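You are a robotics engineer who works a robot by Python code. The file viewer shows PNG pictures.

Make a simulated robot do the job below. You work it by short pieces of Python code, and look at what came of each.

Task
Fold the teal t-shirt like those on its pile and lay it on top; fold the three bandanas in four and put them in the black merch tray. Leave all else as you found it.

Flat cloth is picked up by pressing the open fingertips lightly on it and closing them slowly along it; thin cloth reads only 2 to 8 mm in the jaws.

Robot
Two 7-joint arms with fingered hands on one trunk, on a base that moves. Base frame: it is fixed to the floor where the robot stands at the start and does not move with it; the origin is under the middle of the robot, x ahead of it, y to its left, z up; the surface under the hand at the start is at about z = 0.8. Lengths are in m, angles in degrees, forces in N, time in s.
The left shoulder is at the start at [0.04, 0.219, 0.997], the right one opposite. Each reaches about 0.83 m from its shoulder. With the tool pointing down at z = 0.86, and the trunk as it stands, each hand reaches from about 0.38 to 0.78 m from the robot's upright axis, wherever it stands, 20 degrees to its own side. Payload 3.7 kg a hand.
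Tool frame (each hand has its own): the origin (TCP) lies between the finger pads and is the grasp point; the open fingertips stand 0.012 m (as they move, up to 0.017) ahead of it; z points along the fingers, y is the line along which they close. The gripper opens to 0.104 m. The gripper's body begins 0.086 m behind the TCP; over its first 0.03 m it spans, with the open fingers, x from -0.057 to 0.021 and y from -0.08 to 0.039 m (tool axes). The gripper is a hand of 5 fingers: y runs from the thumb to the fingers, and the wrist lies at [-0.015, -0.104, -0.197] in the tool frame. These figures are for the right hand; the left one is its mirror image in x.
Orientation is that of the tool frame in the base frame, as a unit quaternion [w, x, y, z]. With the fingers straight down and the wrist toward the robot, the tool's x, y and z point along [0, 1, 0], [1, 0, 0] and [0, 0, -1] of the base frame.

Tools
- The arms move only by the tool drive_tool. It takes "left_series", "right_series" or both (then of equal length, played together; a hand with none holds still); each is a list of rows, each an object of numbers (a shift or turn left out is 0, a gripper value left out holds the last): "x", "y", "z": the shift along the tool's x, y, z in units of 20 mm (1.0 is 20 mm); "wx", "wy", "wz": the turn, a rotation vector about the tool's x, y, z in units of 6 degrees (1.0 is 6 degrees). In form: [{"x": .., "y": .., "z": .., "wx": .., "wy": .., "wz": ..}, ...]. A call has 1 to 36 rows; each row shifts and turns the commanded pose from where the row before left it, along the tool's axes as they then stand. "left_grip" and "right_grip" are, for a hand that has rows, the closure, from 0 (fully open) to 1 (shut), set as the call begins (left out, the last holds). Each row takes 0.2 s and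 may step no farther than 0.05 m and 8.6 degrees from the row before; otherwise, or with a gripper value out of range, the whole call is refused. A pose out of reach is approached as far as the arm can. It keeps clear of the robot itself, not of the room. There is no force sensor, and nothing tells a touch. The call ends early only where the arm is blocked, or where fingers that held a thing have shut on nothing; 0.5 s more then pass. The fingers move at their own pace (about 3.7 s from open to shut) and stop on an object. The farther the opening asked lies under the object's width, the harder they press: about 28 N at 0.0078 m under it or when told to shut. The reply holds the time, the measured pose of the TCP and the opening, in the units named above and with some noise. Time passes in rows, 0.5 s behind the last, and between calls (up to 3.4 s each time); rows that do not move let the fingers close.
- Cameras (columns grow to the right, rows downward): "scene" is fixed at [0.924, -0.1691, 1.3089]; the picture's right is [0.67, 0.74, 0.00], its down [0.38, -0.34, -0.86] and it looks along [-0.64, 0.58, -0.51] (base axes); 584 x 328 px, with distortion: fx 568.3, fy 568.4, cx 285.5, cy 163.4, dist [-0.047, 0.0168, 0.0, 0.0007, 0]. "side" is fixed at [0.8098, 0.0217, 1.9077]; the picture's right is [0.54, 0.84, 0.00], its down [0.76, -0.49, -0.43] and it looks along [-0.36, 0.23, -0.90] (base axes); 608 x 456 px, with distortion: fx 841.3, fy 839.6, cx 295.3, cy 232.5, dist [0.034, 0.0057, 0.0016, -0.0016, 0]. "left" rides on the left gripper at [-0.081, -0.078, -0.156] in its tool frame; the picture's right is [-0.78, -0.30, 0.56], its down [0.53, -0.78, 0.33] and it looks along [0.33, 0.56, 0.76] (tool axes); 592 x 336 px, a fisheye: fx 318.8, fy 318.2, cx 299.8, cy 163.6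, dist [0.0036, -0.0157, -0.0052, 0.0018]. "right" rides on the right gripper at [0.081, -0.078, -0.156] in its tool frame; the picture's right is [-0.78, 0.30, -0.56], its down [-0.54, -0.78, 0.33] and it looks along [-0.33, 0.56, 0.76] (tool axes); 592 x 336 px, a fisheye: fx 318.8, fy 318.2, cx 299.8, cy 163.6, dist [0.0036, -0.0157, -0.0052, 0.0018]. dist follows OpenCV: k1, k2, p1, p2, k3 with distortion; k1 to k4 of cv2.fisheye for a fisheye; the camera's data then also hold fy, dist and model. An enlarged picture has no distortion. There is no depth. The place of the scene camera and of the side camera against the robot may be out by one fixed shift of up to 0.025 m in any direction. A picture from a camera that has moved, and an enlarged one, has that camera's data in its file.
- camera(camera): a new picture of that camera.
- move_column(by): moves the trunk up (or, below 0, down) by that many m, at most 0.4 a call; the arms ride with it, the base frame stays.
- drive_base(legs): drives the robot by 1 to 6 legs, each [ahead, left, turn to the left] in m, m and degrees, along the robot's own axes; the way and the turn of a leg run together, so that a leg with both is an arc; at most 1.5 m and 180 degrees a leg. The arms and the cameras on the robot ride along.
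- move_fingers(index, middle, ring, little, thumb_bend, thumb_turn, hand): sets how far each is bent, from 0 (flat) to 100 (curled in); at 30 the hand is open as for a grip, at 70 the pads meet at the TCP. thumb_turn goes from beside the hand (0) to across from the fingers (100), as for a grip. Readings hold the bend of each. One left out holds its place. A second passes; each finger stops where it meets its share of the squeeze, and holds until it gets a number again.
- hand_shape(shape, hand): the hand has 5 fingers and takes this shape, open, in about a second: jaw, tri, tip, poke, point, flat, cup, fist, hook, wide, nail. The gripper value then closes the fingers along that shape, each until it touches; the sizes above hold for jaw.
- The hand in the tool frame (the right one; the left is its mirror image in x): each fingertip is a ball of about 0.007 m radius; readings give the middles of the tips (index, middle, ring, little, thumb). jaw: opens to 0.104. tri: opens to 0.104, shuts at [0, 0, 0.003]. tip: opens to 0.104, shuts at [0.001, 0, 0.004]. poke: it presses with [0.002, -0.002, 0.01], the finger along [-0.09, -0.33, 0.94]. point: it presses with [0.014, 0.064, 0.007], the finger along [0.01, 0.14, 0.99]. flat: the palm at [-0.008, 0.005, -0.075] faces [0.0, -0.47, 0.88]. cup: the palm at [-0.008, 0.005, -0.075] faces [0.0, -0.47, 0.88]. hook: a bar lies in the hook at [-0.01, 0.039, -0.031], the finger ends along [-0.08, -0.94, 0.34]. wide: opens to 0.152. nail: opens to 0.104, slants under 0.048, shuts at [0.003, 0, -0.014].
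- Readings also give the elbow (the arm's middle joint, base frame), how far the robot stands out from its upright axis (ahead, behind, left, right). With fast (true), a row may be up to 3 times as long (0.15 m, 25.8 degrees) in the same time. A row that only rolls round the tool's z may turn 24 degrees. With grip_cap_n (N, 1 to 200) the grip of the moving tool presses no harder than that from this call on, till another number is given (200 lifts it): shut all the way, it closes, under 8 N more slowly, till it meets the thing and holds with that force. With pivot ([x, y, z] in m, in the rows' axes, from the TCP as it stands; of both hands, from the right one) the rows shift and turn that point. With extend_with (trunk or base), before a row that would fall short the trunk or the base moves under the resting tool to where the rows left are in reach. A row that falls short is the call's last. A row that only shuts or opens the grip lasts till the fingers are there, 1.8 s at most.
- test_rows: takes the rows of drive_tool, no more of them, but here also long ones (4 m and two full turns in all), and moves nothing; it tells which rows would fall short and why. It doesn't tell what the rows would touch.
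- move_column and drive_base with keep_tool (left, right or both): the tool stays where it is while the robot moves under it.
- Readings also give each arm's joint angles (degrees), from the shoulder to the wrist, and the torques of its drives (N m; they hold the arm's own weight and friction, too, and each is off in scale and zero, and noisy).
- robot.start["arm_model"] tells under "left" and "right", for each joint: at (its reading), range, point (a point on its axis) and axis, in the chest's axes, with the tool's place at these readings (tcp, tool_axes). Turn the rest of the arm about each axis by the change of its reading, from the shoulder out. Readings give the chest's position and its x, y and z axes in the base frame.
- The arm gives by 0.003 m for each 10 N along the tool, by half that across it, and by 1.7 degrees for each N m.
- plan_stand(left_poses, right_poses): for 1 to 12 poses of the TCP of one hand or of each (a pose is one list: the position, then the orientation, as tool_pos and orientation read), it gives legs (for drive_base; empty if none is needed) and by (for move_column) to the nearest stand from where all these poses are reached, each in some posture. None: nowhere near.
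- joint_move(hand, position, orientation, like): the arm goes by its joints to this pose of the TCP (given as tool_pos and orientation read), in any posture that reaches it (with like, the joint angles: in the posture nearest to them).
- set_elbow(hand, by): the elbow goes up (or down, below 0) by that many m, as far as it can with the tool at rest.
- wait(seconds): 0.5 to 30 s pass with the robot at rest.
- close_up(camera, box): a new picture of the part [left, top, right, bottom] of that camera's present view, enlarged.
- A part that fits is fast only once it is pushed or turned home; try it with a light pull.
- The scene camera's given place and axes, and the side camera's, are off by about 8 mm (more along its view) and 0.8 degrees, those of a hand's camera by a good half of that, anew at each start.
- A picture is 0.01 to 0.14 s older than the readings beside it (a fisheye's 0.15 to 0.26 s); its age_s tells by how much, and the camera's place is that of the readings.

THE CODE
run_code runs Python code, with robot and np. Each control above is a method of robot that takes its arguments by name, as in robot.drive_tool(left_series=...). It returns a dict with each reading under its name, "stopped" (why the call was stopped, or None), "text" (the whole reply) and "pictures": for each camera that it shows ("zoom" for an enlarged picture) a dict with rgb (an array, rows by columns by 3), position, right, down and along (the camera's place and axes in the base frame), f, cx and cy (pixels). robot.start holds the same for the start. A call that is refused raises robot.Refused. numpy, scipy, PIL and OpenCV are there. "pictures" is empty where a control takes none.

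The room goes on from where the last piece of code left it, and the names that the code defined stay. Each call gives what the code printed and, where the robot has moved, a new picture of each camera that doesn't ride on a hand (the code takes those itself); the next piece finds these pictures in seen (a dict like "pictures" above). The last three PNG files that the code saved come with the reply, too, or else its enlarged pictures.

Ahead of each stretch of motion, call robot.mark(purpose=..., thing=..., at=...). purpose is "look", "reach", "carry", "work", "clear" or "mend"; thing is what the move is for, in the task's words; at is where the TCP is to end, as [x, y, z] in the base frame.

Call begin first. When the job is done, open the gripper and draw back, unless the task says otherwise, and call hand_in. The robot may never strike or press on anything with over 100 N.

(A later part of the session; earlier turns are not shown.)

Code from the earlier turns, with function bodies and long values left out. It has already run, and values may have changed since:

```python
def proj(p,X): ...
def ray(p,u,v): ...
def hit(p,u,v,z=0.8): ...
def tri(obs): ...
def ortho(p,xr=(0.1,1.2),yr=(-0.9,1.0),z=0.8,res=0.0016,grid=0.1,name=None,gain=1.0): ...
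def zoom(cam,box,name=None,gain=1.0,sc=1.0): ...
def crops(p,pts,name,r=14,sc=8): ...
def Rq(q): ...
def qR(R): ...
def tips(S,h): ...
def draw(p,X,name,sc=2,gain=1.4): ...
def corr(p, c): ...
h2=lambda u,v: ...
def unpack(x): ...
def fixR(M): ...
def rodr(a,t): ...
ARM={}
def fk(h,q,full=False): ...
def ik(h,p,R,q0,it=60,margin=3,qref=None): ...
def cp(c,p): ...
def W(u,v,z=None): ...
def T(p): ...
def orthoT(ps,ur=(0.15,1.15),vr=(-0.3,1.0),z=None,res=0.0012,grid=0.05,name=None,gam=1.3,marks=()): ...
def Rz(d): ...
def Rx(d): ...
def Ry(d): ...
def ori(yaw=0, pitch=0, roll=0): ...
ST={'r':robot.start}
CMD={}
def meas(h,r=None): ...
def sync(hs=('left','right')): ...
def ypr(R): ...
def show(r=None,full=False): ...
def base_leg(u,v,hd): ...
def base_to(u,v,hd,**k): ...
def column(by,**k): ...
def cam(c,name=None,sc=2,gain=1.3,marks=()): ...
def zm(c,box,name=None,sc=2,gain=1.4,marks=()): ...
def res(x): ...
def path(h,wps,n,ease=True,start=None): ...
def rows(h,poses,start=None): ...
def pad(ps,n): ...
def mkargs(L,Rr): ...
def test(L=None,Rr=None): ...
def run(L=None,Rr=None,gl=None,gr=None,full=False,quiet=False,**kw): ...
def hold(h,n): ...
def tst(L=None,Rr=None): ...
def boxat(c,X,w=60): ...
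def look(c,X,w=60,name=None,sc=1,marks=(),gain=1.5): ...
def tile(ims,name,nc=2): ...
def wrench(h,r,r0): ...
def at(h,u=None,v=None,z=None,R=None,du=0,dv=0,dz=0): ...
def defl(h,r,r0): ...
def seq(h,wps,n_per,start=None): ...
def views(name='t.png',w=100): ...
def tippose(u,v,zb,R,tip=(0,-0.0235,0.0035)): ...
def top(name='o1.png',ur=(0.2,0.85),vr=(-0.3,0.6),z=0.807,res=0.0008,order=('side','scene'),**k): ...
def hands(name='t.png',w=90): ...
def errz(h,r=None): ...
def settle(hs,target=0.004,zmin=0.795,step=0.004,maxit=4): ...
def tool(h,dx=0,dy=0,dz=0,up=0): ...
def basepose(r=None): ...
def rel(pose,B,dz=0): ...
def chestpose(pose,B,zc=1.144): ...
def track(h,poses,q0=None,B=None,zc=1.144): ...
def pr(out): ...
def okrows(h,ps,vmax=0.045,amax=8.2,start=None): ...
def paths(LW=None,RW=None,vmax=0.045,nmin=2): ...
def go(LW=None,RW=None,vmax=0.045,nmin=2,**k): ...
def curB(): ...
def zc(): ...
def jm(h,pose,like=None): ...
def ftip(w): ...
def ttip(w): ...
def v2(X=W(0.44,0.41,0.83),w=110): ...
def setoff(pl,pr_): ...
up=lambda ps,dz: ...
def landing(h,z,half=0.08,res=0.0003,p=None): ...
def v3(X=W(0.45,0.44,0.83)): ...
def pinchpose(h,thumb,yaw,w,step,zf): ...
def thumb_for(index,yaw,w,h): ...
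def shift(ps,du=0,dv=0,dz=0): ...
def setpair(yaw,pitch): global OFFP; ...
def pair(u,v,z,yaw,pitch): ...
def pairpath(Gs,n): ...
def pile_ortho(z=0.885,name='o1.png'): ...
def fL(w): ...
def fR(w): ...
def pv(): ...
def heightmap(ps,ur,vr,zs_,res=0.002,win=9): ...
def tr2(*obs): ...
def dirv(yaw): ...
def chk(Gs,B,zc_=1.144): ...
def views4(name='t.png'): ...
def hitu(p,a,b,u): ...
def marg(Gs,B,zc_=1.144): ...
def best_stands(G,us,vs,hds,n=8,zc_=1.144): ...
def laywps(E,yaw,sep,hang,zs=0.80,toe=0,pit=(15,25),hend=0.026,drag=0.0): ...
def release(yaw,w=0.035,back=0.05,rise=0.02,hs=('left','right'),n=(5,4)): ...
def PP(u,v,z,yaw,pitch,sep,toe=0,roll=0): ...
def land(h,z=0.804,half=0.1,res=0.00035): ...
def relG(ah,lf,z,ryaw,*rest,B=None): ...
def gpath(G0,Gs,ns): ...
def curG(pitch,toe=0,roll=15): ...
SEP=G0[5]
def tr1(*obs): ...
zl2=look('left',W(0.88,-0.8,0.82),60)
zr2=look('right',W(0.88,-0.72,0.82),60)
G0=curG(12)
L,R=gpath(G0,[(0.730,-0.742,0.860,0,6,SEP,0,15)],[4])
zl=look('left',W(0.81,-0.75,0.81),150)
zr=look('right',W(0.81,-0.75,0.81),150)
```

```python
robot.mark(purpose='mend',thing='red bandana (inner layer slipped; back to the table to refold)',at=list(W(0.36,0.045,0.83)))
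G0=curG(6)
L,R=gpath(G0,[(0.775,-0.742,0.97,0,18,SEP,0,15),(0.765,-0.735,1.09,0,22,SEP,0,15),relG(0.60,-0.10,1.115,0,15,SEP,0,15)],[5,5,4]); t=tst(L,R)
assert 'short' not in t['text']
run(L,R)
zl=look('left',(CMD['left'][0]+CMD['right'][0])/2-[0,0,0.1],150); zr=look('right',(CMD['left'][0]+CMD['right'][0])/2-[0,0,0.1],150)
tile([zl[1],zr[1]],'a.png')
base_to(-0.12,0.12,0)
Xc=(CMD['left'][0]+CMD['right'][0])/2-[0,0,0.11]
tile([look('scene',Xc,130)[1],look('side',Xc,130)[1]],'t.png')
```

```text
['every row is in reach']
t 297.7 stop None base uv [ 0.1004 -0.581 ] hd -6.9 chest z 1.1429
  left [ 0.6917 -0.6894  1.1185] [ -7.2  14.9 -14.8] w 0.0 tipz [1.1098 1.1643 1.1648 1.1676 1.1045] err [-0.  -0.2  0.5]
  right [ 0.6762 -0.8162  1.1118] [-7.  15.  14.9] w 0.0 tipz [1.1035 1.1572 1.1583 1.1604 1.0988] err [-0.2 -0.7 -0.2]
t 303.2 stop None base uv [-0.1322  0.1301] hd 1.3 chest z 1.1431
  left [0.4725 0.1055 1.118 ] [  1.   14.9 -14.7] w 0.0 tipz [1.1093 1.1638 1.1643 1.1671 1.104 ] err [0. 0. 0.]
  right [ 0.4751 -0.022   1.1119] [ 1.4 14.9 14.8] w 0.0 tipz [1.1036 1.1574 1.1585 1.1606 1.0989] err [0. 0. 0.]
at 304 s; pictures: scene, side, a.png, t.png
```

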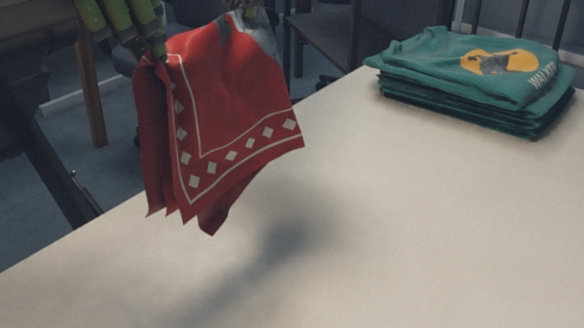

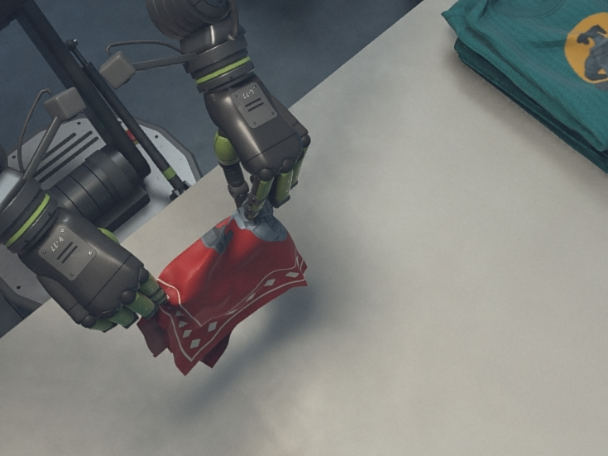

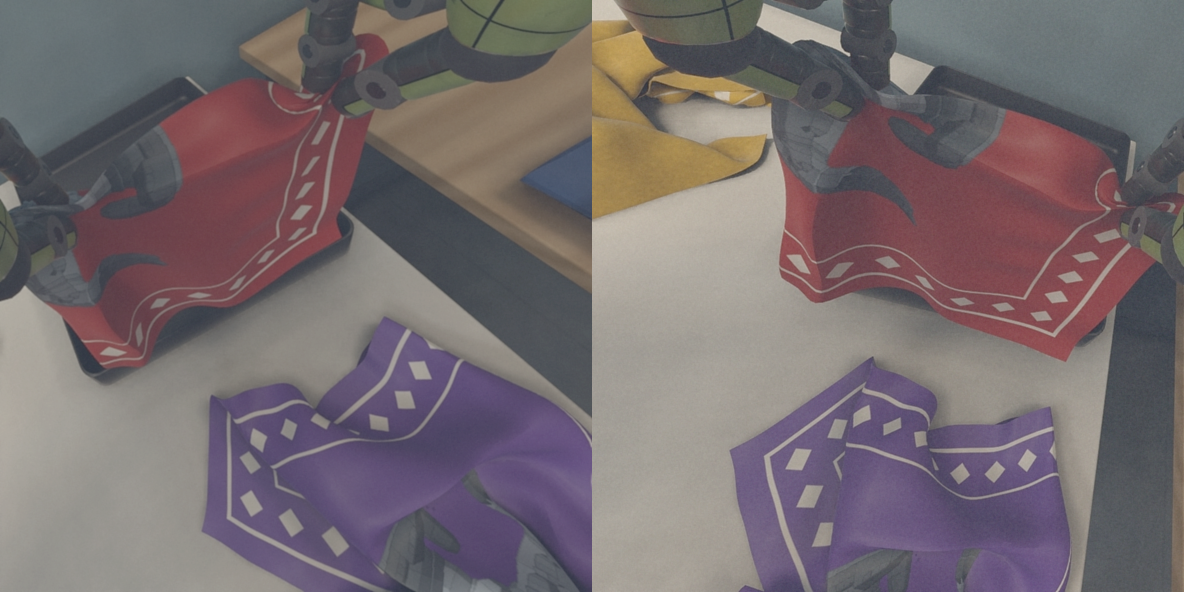

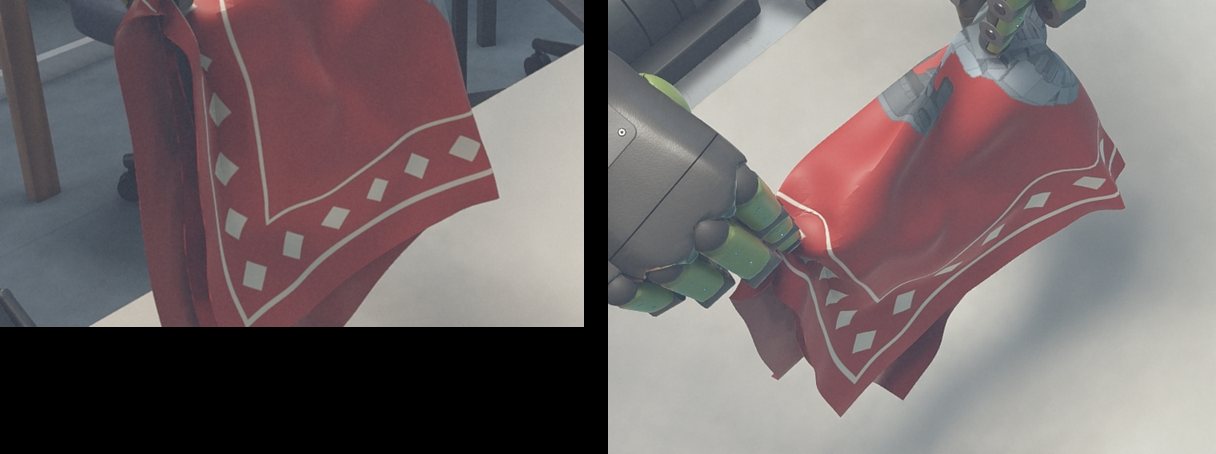

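```python
zs_=zm('scene',[90,30,230,130],'a.png',gain=2.2); zs2_=zm('scene',[40,30,330,260],'b.png',gain=2.0)
```

```text
at 305 s; pictures: a.png, b.png
```

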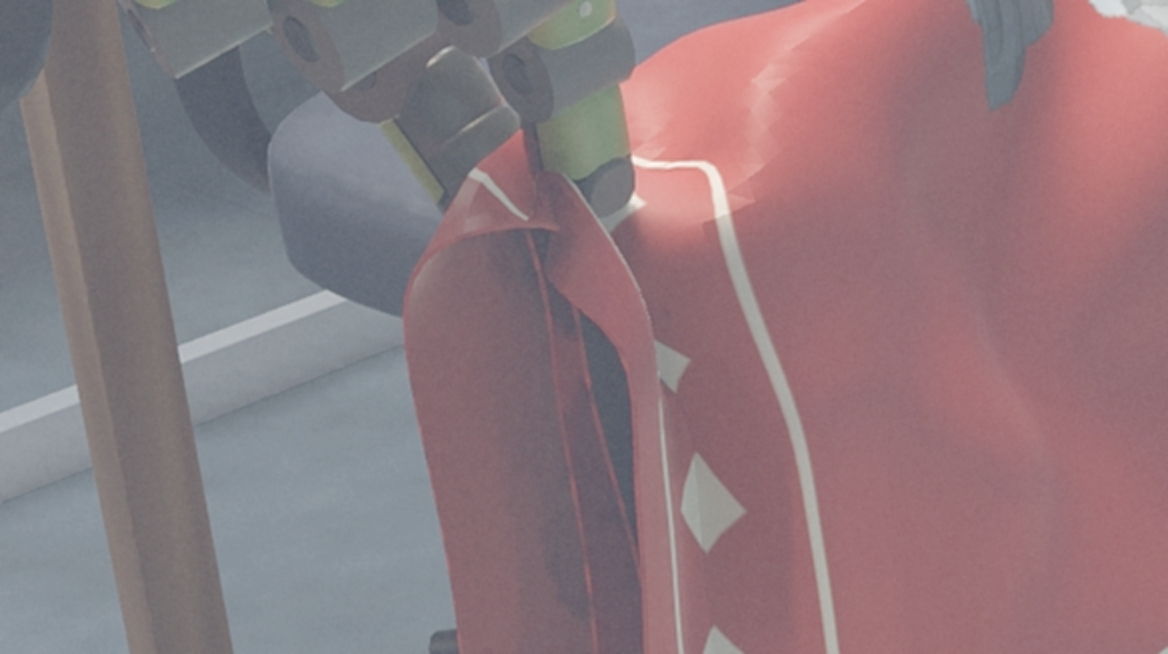

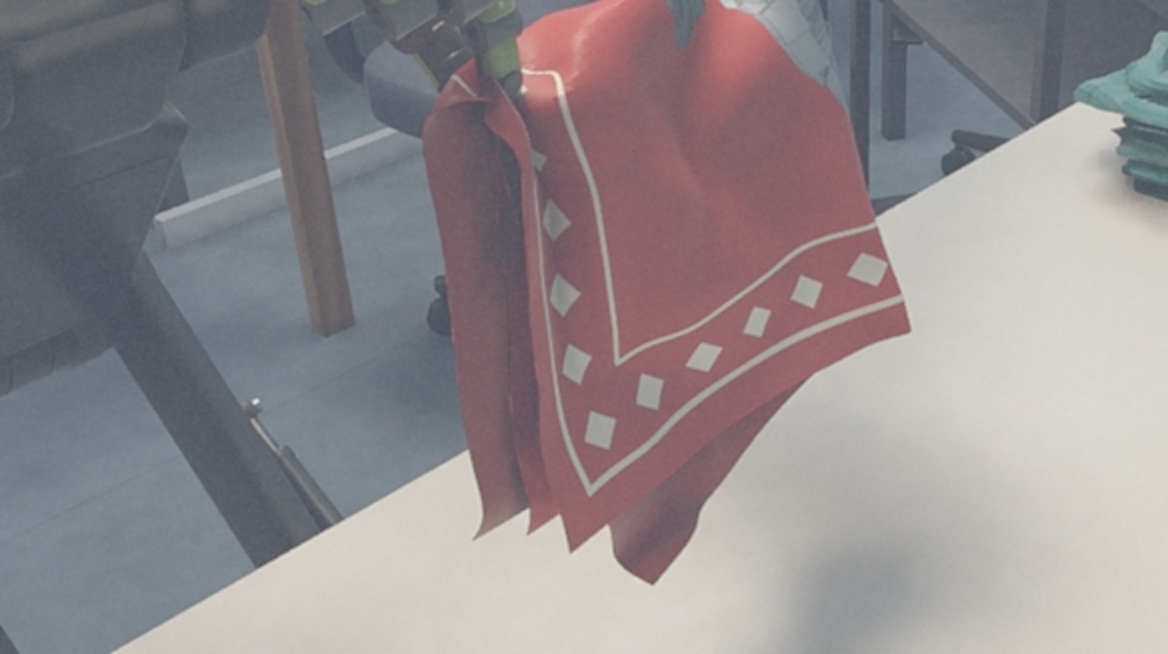

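```python
G0=curG(15); SEP=G0[5]
rest=[(0.60,0.03,1.075,0,30,SEP,0,15),(0.60,0.03,1.03,0,30,SEP,0,15),(0.55,0.03,0.985,0,28,SEP,0,15),(0.46,0.03,0.90,0,22,SEP,0,15),(0.375,0.03,0.828,0,15,SEP,0,15)]
L,R=gpath(G0,rest,[5,2,3,4,5]); t=tst(L,R); assert 'short' not in t['text']
robot.mark(purpose='mend',thing='red bandana (lay it out to even its corners)',at=list(L[-1][0]))
run(L,R)
zd_=look('side',W(0.47,0.03),110); zs_=look('scene',W(0.47,0.03),130)
tile([zd_[1],zs_[1]],'t.png')
orthoT(zd_[0],(0.32,0.64),(-0.13,0.19),z=0.806,res=0.0005,grid=0.02,name='o1.png');
```

```text
['every row is in reach']
t 308.7 stop None base uv [-0.1322  0.1303] hd 1.3 chest z 1.1422
  left [0.374  0.0933 0.8304] [ -0.1  15.  -14.7] w 0.0 tipz [0.8217 0.8762 0.8767 0.8795 0.8164] err [-1.  -0.5 -0.6]
  right [ 0.3748 -0.0341  0.8255] [-0.3 15.  15.1] w 0.0 tipz [0.8173 0.8708 0.8718 0.8739 0.8123] err [-0.2 -0.4  0.5]
at 309 s; pictures: scene, side, t.png, o1.png
```

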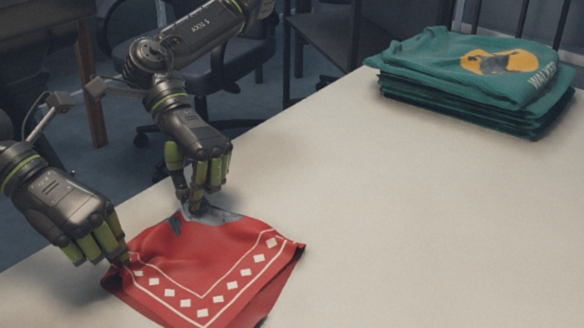

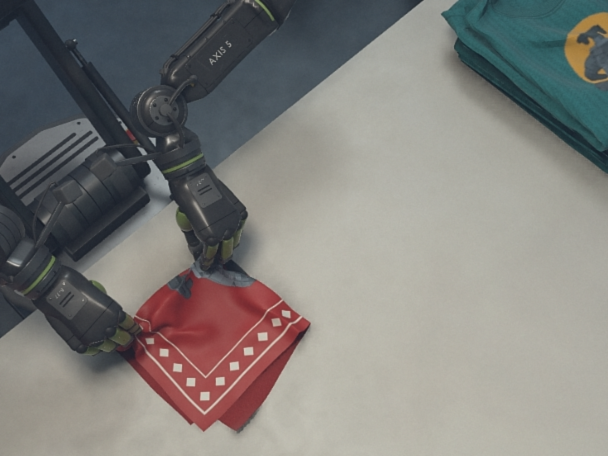

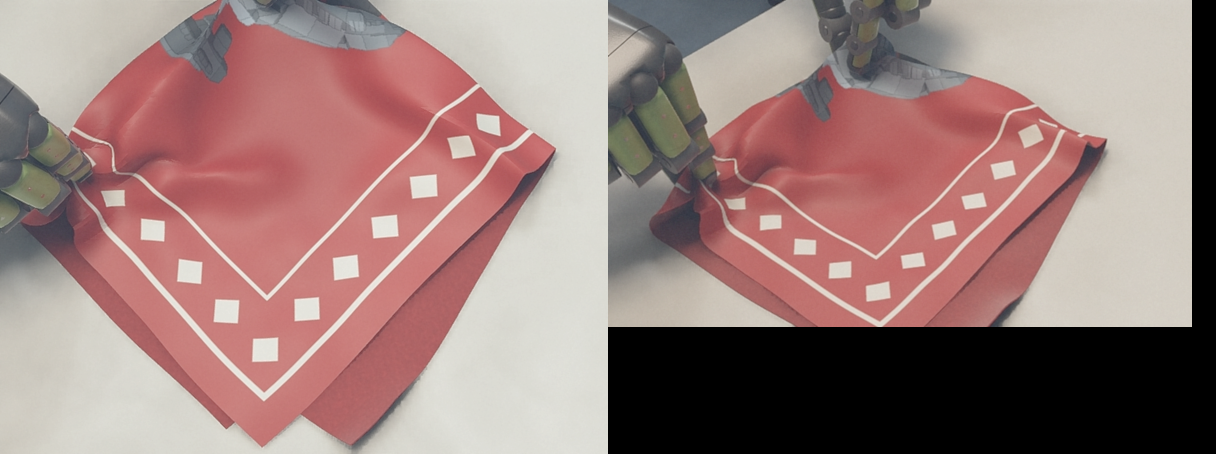

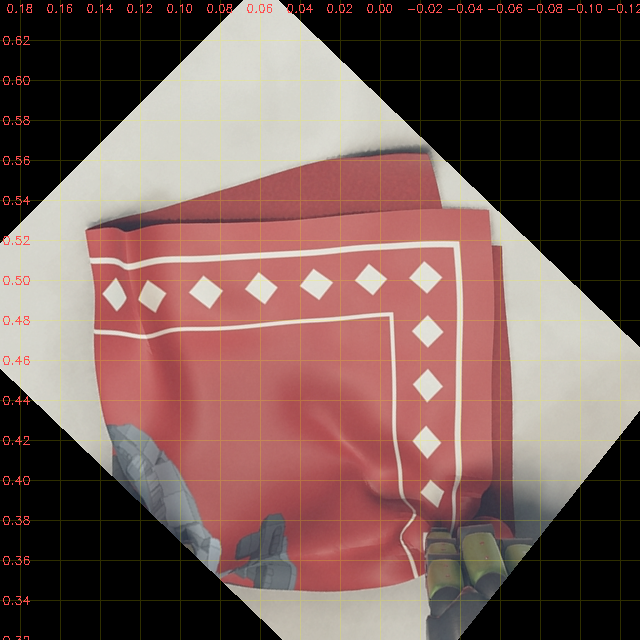

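```python
robot.mark(purpose='mend',thing='red bandana (open it to refold)',at=list(W(0.50,0.135,0.88)))
o=release(0,w=0.04,back=0.04,rise=0.03,n=(5,3)); run(o['left'],o['right'],gl=0.6,gr=0.6,quiet=True)
go([at('left',0.37,0.15,0.92,ori(-20,5)),at('left',0.46,0.17,0.93,ori(-70,0)),at('left',0.495,0.137,0.89,ori(-88,0))],[at('right',0.35,-0.09,0.92,ori(0,8)),at('right',0.40,-0.13,0.98,ori(10,0))])
zd_=look('side',W(0.47,0.06),100); zs_=look('scene',W(0.50,0.13,0.82),70); zl=look('left',W(0.50,0.13,0.82),90)
tile([zd_[1],zs_[1],zl[1],look('right',W(0.50,0.13,0.82),60)[1]],'t.png')
```

```text
t 315.2 stop None base uv [-0.1322  0.1302] hd 1.3 chest z 1.1423
  left [0.4937 0.1363 0.8895] [-88.1   0.2  -0. ] w 0.0416 tipz [0.8783 0.929  0.9391 0.9438 0.8791] err [-1.3 -0.7 -0.5]
  right [ 0.4001 -0.13    0.9793] [9.8 0.1 0.1] w 0.0428 tipz [0.9684 1.019  1.0268 1.034  0.9703] err [ 0.1 -0.  -0.7]
at 315 s; pictures: scene, side, t.png
```

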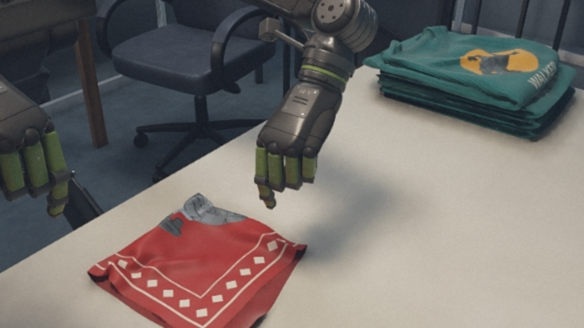

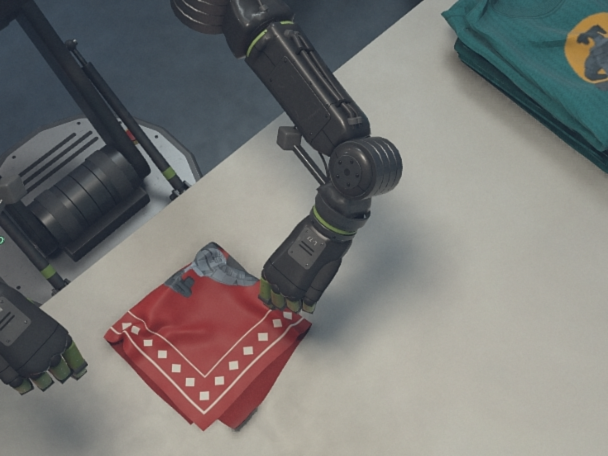

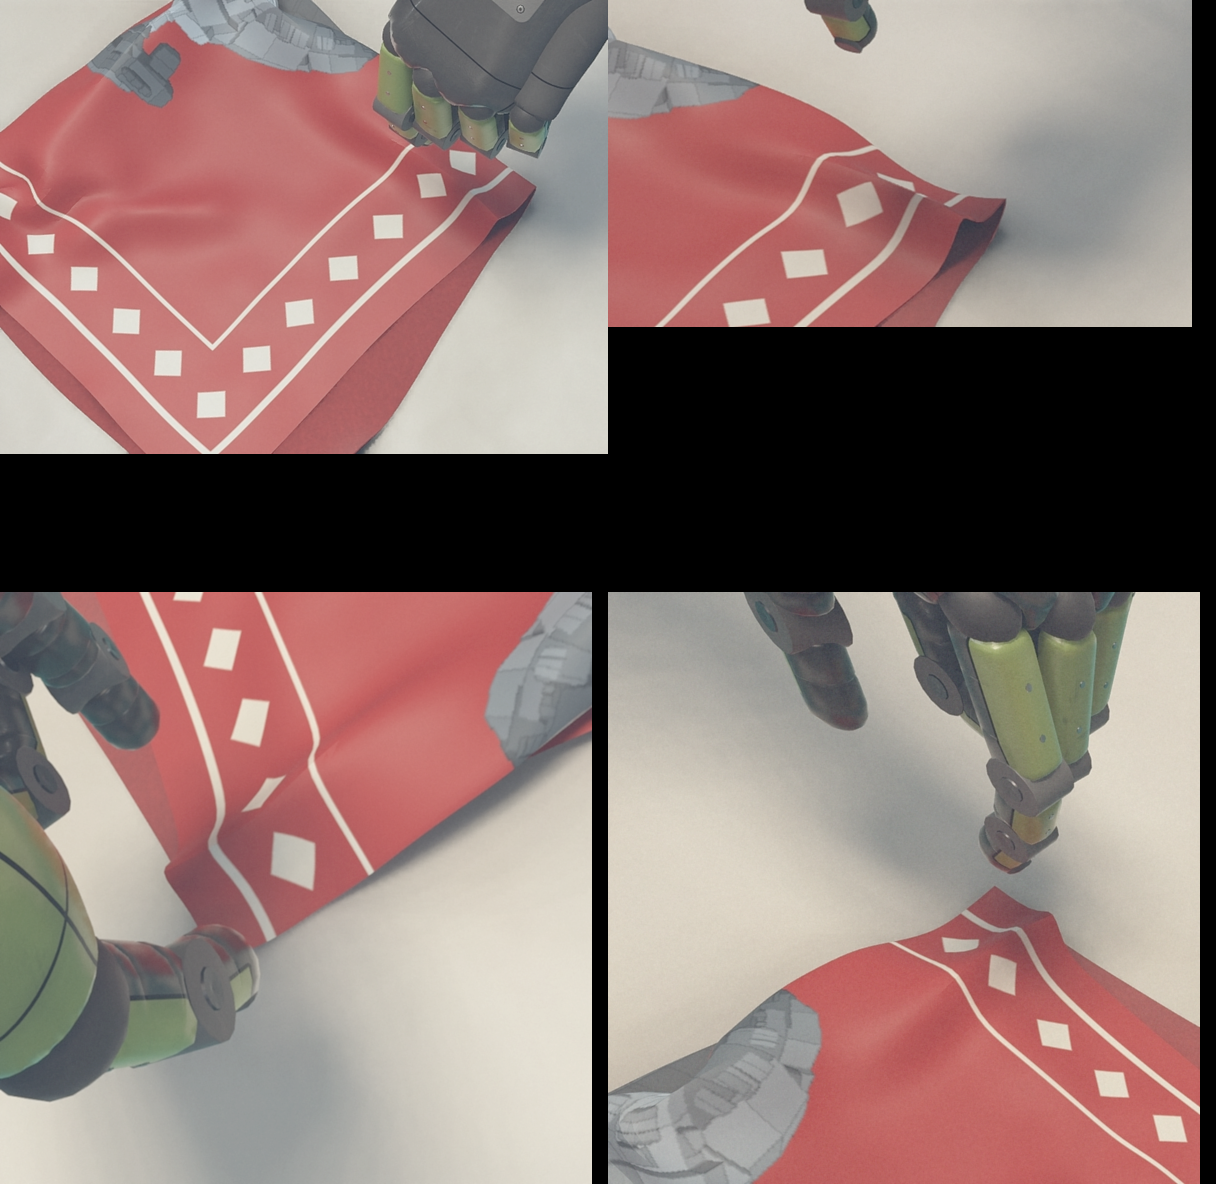

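```python
S_=zs_[0]; D_=zd_[0]; Lc_=zl[0]
print('nose corner',tr1((D_,535,187),(S_,397,199)))
print('d6',tr1((D_,431,185),(S_,252,204)),tr1((D_,431,185),(S_,252,204),(Lc_,264,202)))
print('d7',tr1((D_,463,162),(Lc_,293,270)))
print('d5',tr1((D_,388,227),(S_,197,263),(Lc_,251,130)))
print('d4',tr1((D_,343,268),(S_,137,312),(Lc_,222,57)))
print('nose at inner line',tr1((S_,269,148),(Lc_,373,282)))
```

```text
nose corner (array([0.528, 0.146, 0.81 ]), [0.0002, 0.0002])
d6 (array([0.496, 0.113, 0.814]), [0.0004, 0.0004]) (array([0.498, 0.11 , 0.818]), [0.0018, 0.0017, 0.002])
d7 (array([0.498, 0.129, 0.816]), [0.0012, 0.0012])
d5 (array([0.497, 0.084, 0.811]), [0.0015, 0.0016, 0.0021])
d4 (array([0.497, 0.057, 0.811]), [0.0017, 0.0015, 0.002])
nose at inner line (array([0.481, 0.14 , 0.812]), [0.0013, 0.0013])
at 315 s; pictures: none, as the robot has not moved
```

```python
rf=ST['r']
run(path('left',[at('left',0.501,0.135,0.85,ori(-88,4)),at('left',0.501,0.135,0.8205,ori(-88,5))],6),None,gl=0.675)
a1=look('scene',W(0.50,0.13,0.82),60)[1]
run(hold('left',6),None,gl=1); print(ST['r']['left_fingertips'])
a2=look('scene',W(0.50,0.13,0.82),60)[1]
run(path('left',[at('left',du=-0.012,z=0.87)],4),None)
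tile([a1,a2,look('scene',W(0.50,0.11,0.84),80)[1],look('left',W(0.49,0.13,0.84),90)[1]],'t.png')
```

```text
t 316.0 stop None base uv [-0.1322  0.1302] hd 1.3 chest z 1.1424
  left [0.4941 0.1363 0.8895] [-88.    0.1  -0. ] w 0.0327 tipz [0.8788 0.9295 0.9383 0.9438 0.88  ] err [-6.9  1.3 69. ]
  right [ 0.4002 -0.1302  0.9796] [ 9.8  0.2 -0. ] w 0.0428 tipz [0.9688 1.0193 1.0271 1.0344 0.9705] err [ 0.2 -0.2 -0.4]
t 318.7 stop None base uv [-0.1322  0.1302] hd 1.3 chest z 1.1424
  left [0.4941 0.1363 0.8895] [-88.    0.1  -0. ] w 0.0 tipz [0.8791 0.9356 0.944  0.9492 0.8796] err [-6.9  1.3 69. ]
  right [ 0.4002 -0.1302  0.9796] [ 9.8  0.2 -0. ] w 0.0428 tipz [0.9688 1.0193 1.0271 1.0344 0.9705] err [ 0.2 -0.2 -0.4]
[[-0.0021, 0.0043, 0.0034], [0.0093, -0.0044, -0.0531], [0.0257, -0.0073, -0.0615], [0.0361, -0.0068, -0.0667], [0.0002, -0.0068, 0.0029]]
t 320.7 stop None base uv [-0.1322  0.1302] hd 1.3 chest z 1.1434
  left [0.4796 0.132  0.939 ] [-88.    0.    0.1] w 0.0 tipz [0.928  0.9851 0.9935 0.9988 0.93  ] err [-9.4 -3.  69. ]
  right [ 0.4002 -0.1301  0.9797] [ 9.8  0.2 -0. ] w 0.0428 tipz [0.9689 1.0194 1.0272 1.0345 0.9706] err [ 0.2 -0.1 -0.3]
at 321 s; pictures: scene, side, t.png
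```

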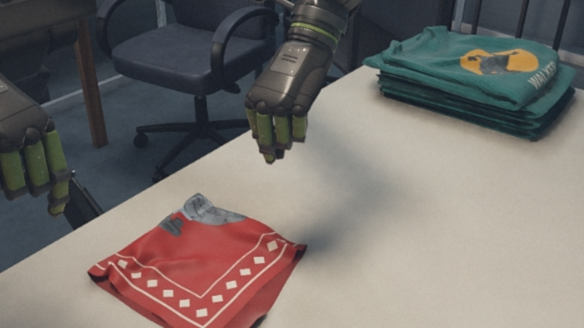

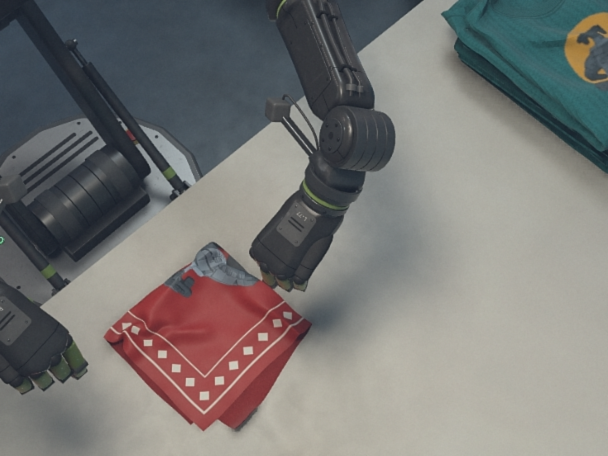

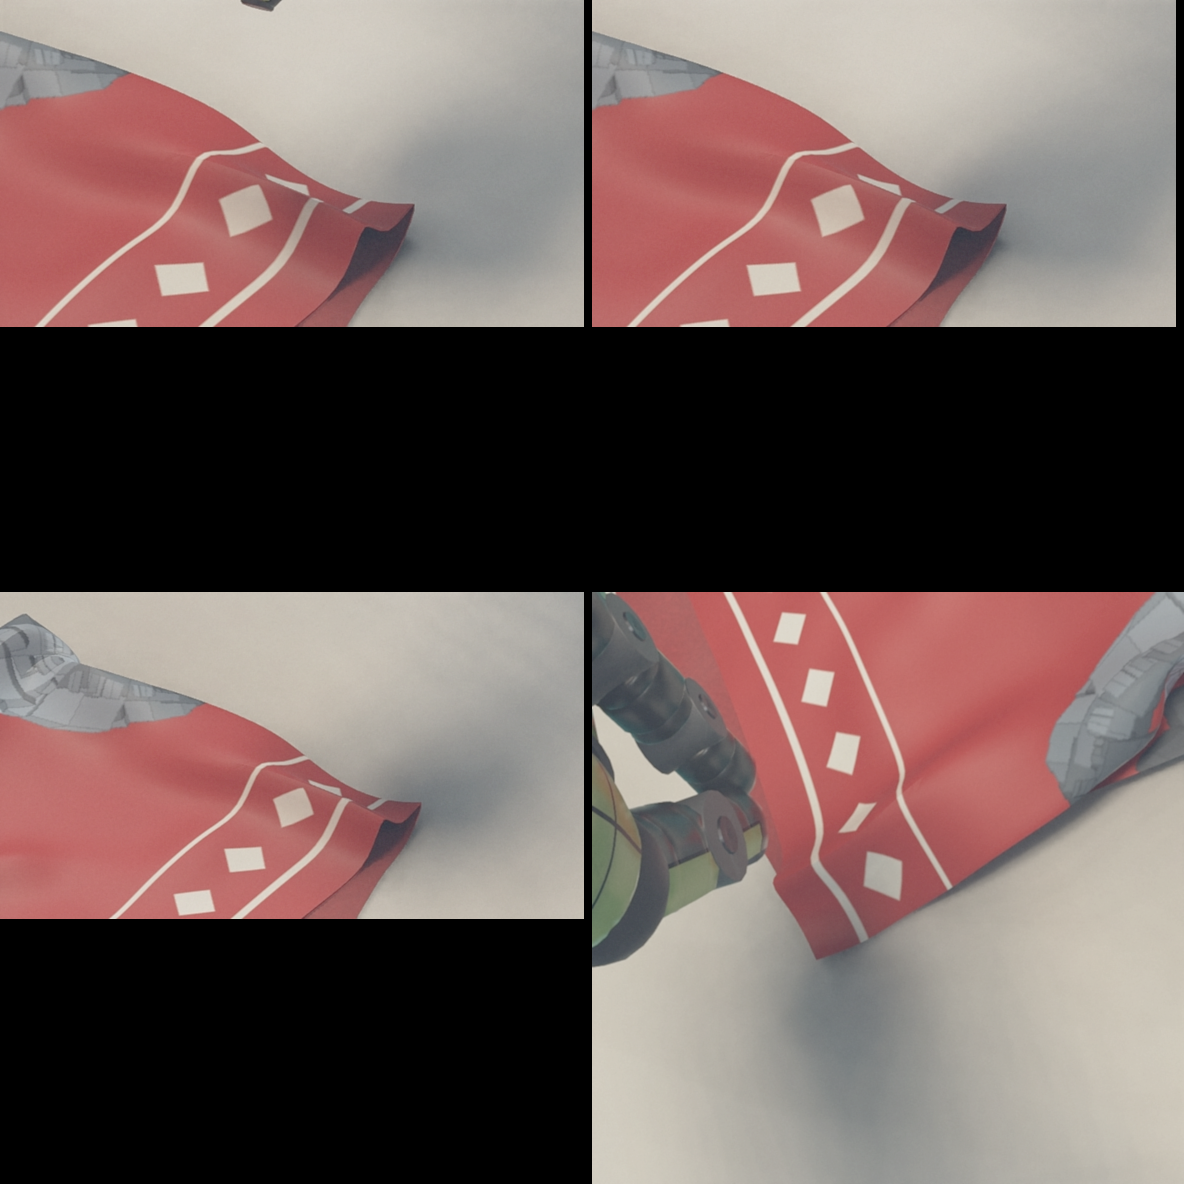

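```python
show(full=True); sync(['left'])
_run0=run
def run(L=None,Rr=None,gl=None,gr=None,full=False,quiet=False,**kw):
    r=_run0(L,Rr,gl,gr,full,quiet,**kw)
    for h,ps in (('left',L),('right',Rr)):
        if ps and np.linalg.norm(meas(h)[0]-CMD[h][0])>0.012:
            print([l for l in r['text'].split('\n') if not l.startswith(('left_','right_'))]); sync([k for k,p in (('left',L),('right',Rr)) if p]); raise RuntimeError('fell short')
    return r
for yaw,pit in ((-88,5),(-80,5),(-75,5)):
    t=robot.test_rows(**mkargs(path('left',[at('left',0.501,0.135,0.85,ori(yaw,4)),at('left',0.501,0.135,0.8205,ori(yaw,pit))],7),None)); print(t['text'][:500])
print(ARM['left']['rng'])
```

```text
t 320.7 stop None base uv [-0.1322  0.1302] hd 1.3 chest z 1.1434
  left [0.4796 0.132  0.939 ] [-88.    0.    0.1] w 0.0 tipz [0.928  0.9851 0.9935 0.9988 0.93  ] err [-9.4 -3.  69. ]
    q [85.7, 4.2, -77.0, 34.5, 109.6, -75.2, -63.2] tau [18.25, -0.17, 4.01, 0.33, 0.55, 0.26, -0.07] bend [70.0, 97.0, 99.0, 100.0, 68.0, 100.0] elb [0.2206 0.3596 1.1251]
  right [ 0.4002 -0.1301  0.9797] [ 9.8  0.2 -0. ] w 0.0428 tipz [0.9689 1.0194 1.0272 1.0345 0.9706] err [ 0.2 -0.1 -0.3]
    q [49.4, 44.9, -25.6, 108.0, 50.4, -93.9, 24.3] tau [15.92, 4.18, 5.23, 0.97, -0.41, 1.0, 0.01] bend [53.0, 93.0, 95.0, 96.0, 54.0, 100.0] elb [ 0.104  -0.3033  1.0082]
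left hand would fall short: row 4, 5, 7 (row 4: the arm is stretched; short by 0.022 m and 1.0 degrees; no clear posture reaches the last pose from here; it does with the base 0.1 m ahead and 0.0 to the left; it does with the tool turned by [7.0, -29.0, 3.0] degrees about the base axes; with extend_with the robot looks for a place from which the rows are in reach)
left fingertips at the last pose, as now bent (base frame): [[0.465, 0.224, 0.817], [0.473, 0.239, 0.873], [0.488, 0.246, 0.881], [0.
every row is in reach
left fingertips at the last pose, as now bent (base frame): [[0.465, 0.223, 0.817], [0.472, 0.24, 0.873], [0.485, 0.249, 0.881], [0.495, 0.254, 0.887], [0.464, 0.236, 0.818]]
every row is in reach
left fingertips at the last pose, as now bent (base frame): [[0.466, 0.223, 0.817], [0.471, 0.24, 0.873], [0.483, 0.251, 0.881], [0.493, 0.256, 0.887], [0.463, 0.236, 0.818]]
[[ -66.  170.]
 [ -23.  147.]
 [-147.  147.]
 [   2.  144.]
 [-164.  164.]
 [-115.  115.]
 [-172.  172.]]
at 321 s; pictures: scene, side
```

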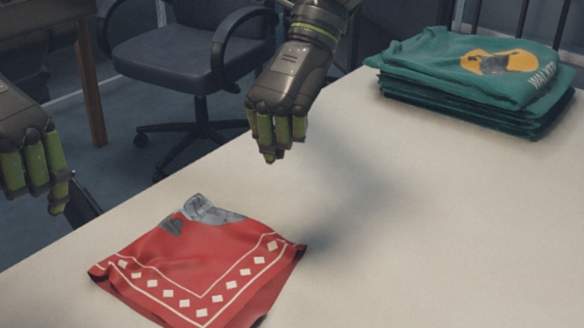

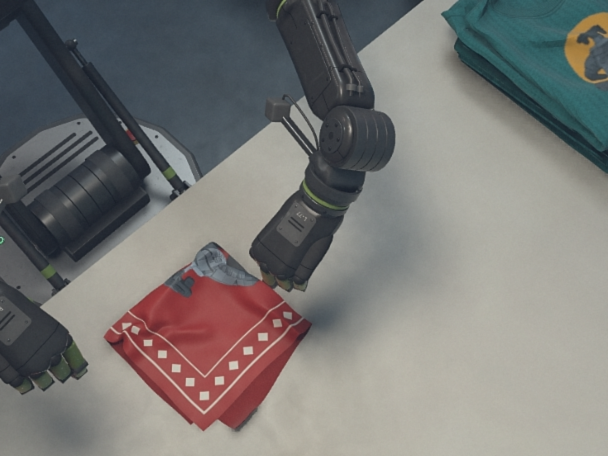

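```python
Ra=ori(-86,5)@Ry(10)
L=path('left',[at('left',0.501,0.135,0.86,Ra),at('left',0.501,0.135,0.8205,Ra)],9); t=tst(L,None); assert 'short' not in t['text']
run(L,None,gl=0.675)
a1=look('scene',W(0.50,0.13,0.82),60)[1]
run(hold('left',6),None,gl=1); print(ST['r']['left_fingertips'])
a2=look('scene',W(0.50,0.13,0.82),60)[1]
run(path('left',[at('left',du=-0.012,z=0.87)],4),None)
tile([a1,a2,look('scene',W(0.50,0.11,0.84),80)[1],look('left',W(0.49,0.13,0.84),90)[1]],'t.png')
```

```text
['every row is in reach']
t 322.9 stop None base uv [-0.1322  0.1302] hd 1.3 chest z 1.1429
  left [0.5013 0.1355 0.8207] [-85.9   5.    9.8] w 0.0336 tipz [0.8112 0.8609 0.8726 0.8797 0.8084] err [0.3 0.5 0.2]
  right [ 0.4002 -0.1303  0.9796] [ 9.8  0.2 -0. ] w 0.0428 tipz [0.9688 1.0193 1.0271 1.0344 0.9705] err [ 0.2 -0.3 -0.4]
t 326.2 stop None base uv [-0.1322  0.1303] hd 1.3 chest z 1.1429
  left [0.5015 0.1355 0.8226] [-86.    5.    9.9] w 0.0 tipz [0.812  0.874  0.8832 0.8906 0.8111] err [0.5 0.5 2.1]
  right [ 0.4001 -0.1301  0.9797] [ 9.8  0.2 -0. ] w 0.0428 tipz [0.9689 1.0194 1.0272 1.0345 0.9706] err [ 0.1 -0.1 -0.3]
[[-0.0005, 0.0051, 0.004], [0.0099, -0.0016, -0.0579], [0.0255, -0.0056, -0.0649], [0.0368, -0.0042, -0.0704], [0.0003, -0.0082, 0.0039]]
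t 327.5 stop None base uv [-0.1322  0.1302] hd 1.3 chest z 1.1429
  left [0.4887 0.1353 0.8703] [-85.9   4.8   9.9] w 0.0 tipz [0.8597 0.9217 0.9319 0.9384 0.8588] err [-0.3  0.3  0.3]
  right [ 0.4003 -0.1303  0.9795] [ 9.8  0.2 -0. ] w 0.0428 tipz [0.9687 1.0192 1.027  1.0343 0.9704] err [ 0.3 -0.3 -0.5]
at 327 s; pictures: scene, side, t.png
```

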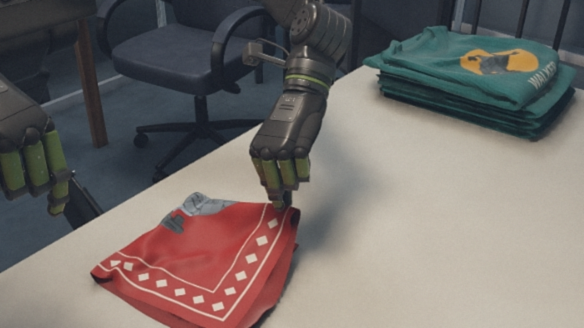

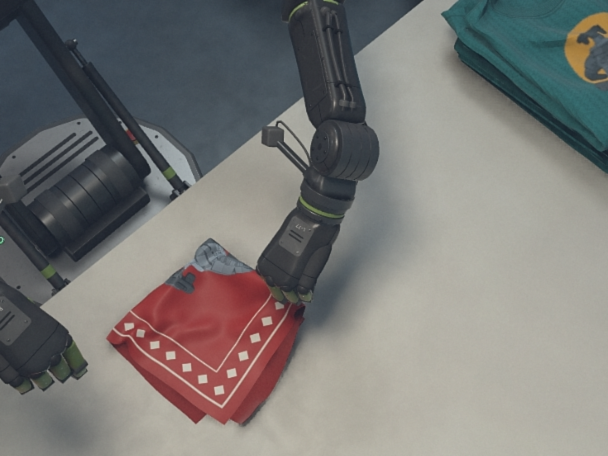

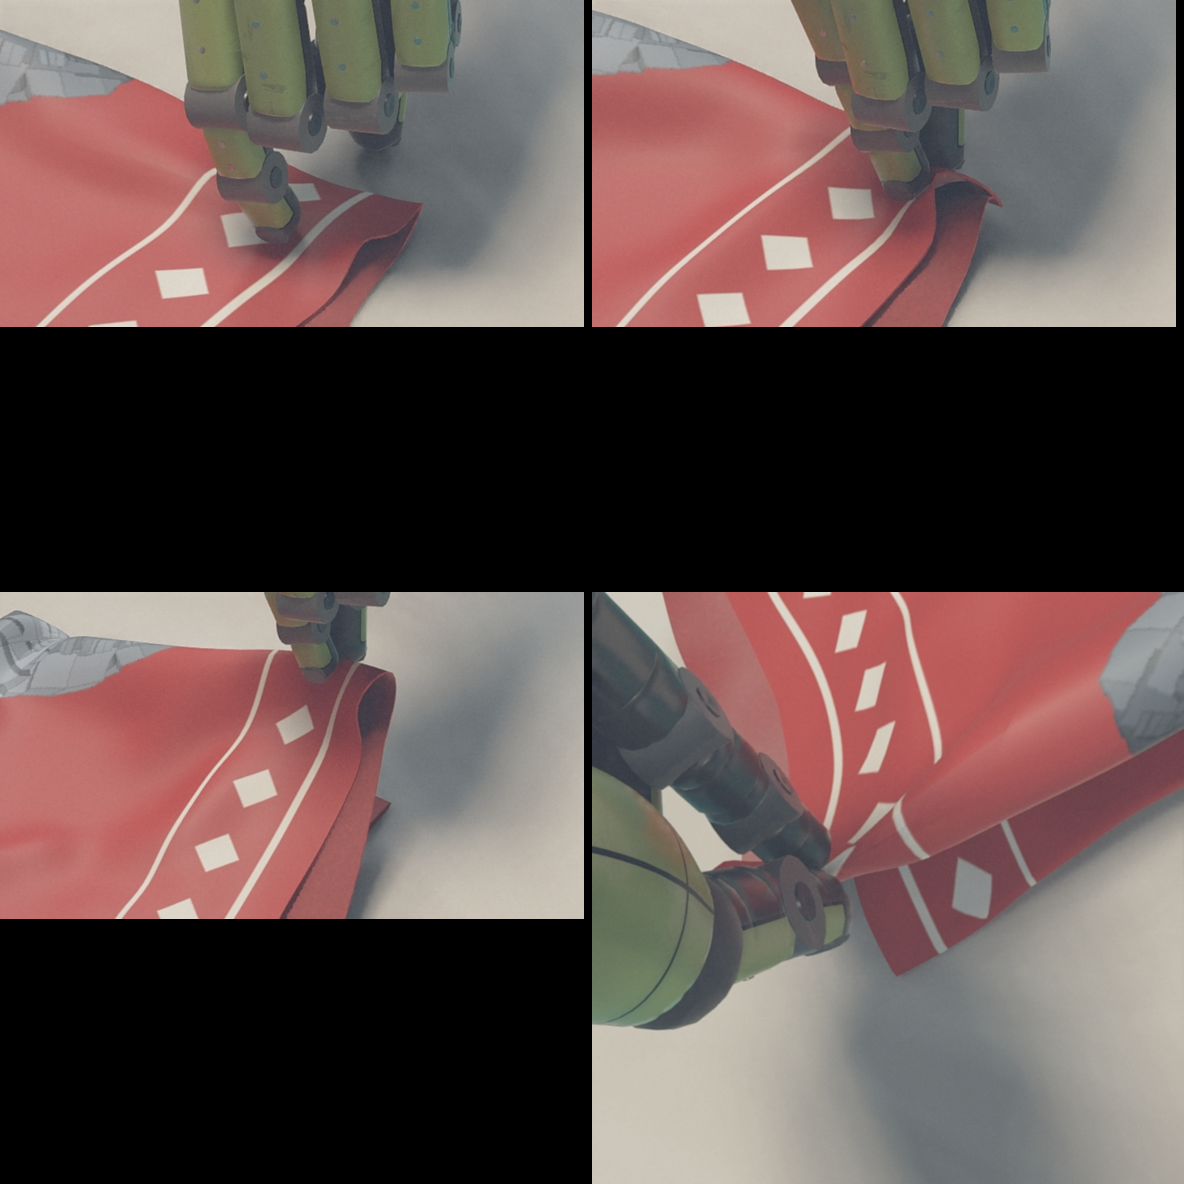

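```python
go([at('left',0.43,0.19,0.98,ori(-65,3)@Ry(5)),at('left',0.39,0.32,1.02,ori(-30,0)),at('left',0.40,0.45,0.98,ori(-10,0))],[at('right',0.42,-0.04,0.96,ori(25,0))],vmax=0.035)
views4()
```

```text
t 331.6 stop None base uv [-0.1322  0.1303] hd 1.3 chest z 1.1419
  left [0.4006 0.4496 0.98  ] [-10.    0.1   0.1] w 0.0 tipz [0.969  1.0309 1.0389 1.0434 0.9693] err [ 0.6 -0.4 -0. ]
  right [ 0.4208 -0.0402  0.9597] [24.7  0.   0.2] w 0.0428 tipz [0.9488 0.9994 1.0071 1.0144 0.9507] err [ 0.8 -0.2 -0.3]
at 332 s; pictures: scene, side, t.png
```

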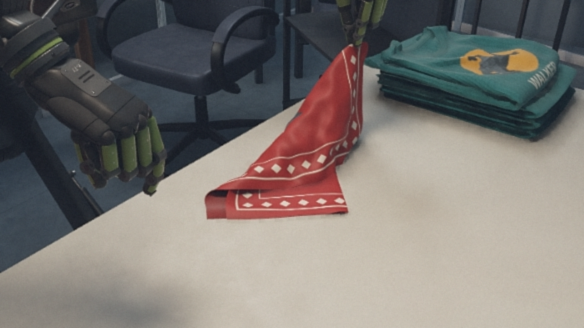

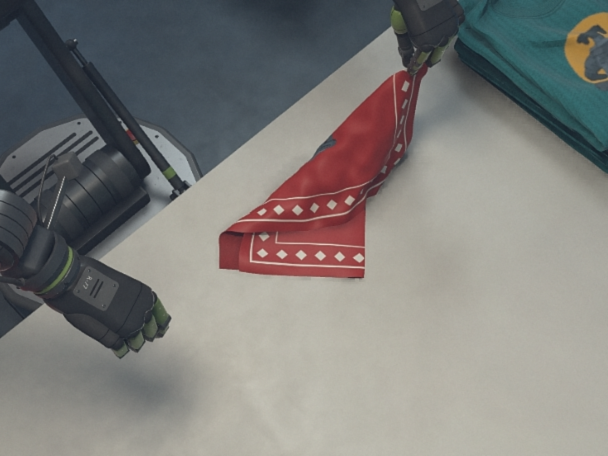

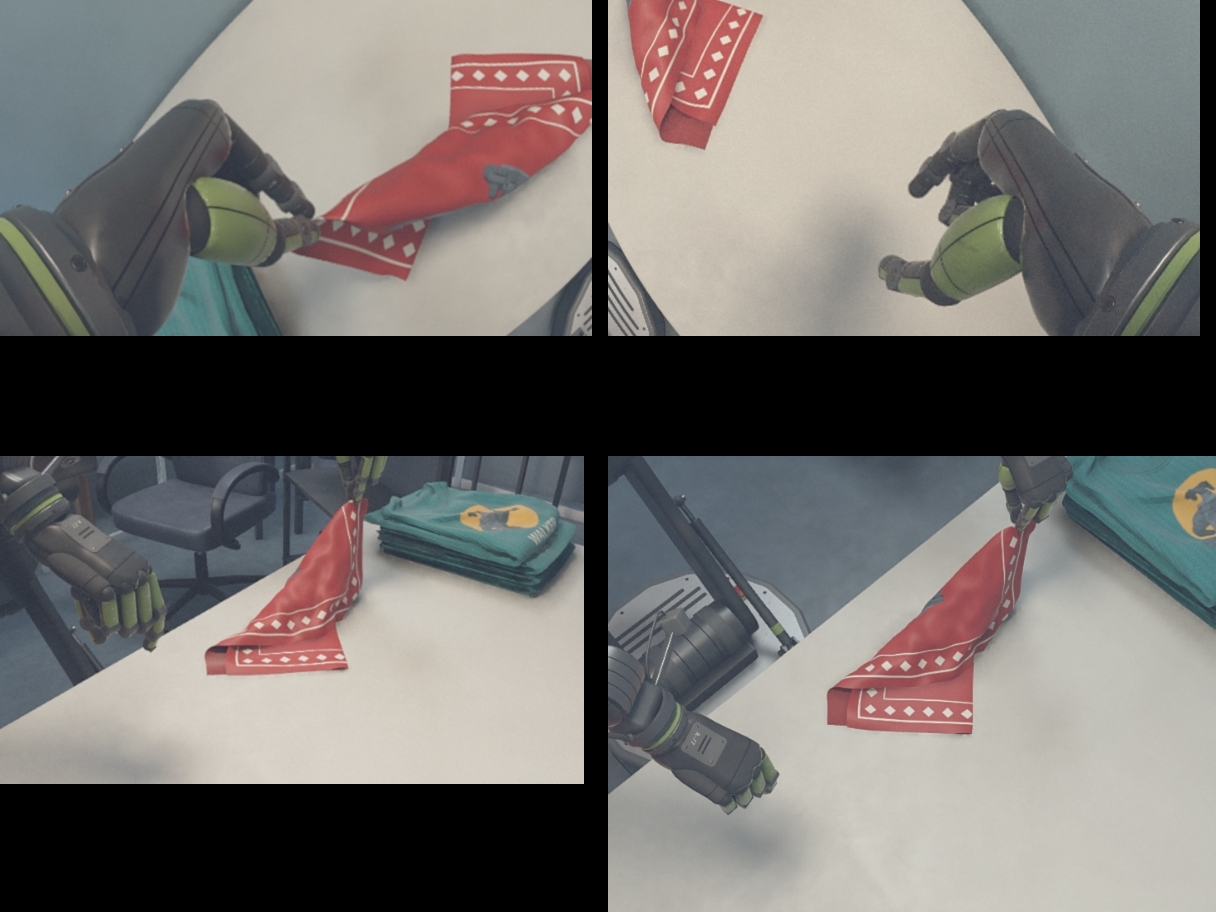

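```python
zd_=look('side',W(0.46,0.24),100); zs_=look('scene',W(0.49,0.28,0.81),60); zl=look('left',W(0.49,0.28,0.81),60)
tile([zd_[1],zs_[1],zl[1]],'t.png')
orthoT(zd_[0],(0.32,0.60),(0.08,0.38),z=0.805,res=0.0005,grid=0.02,name='o1.png');
```

```text
at 332 s; pictures: t.png, o1.png
```

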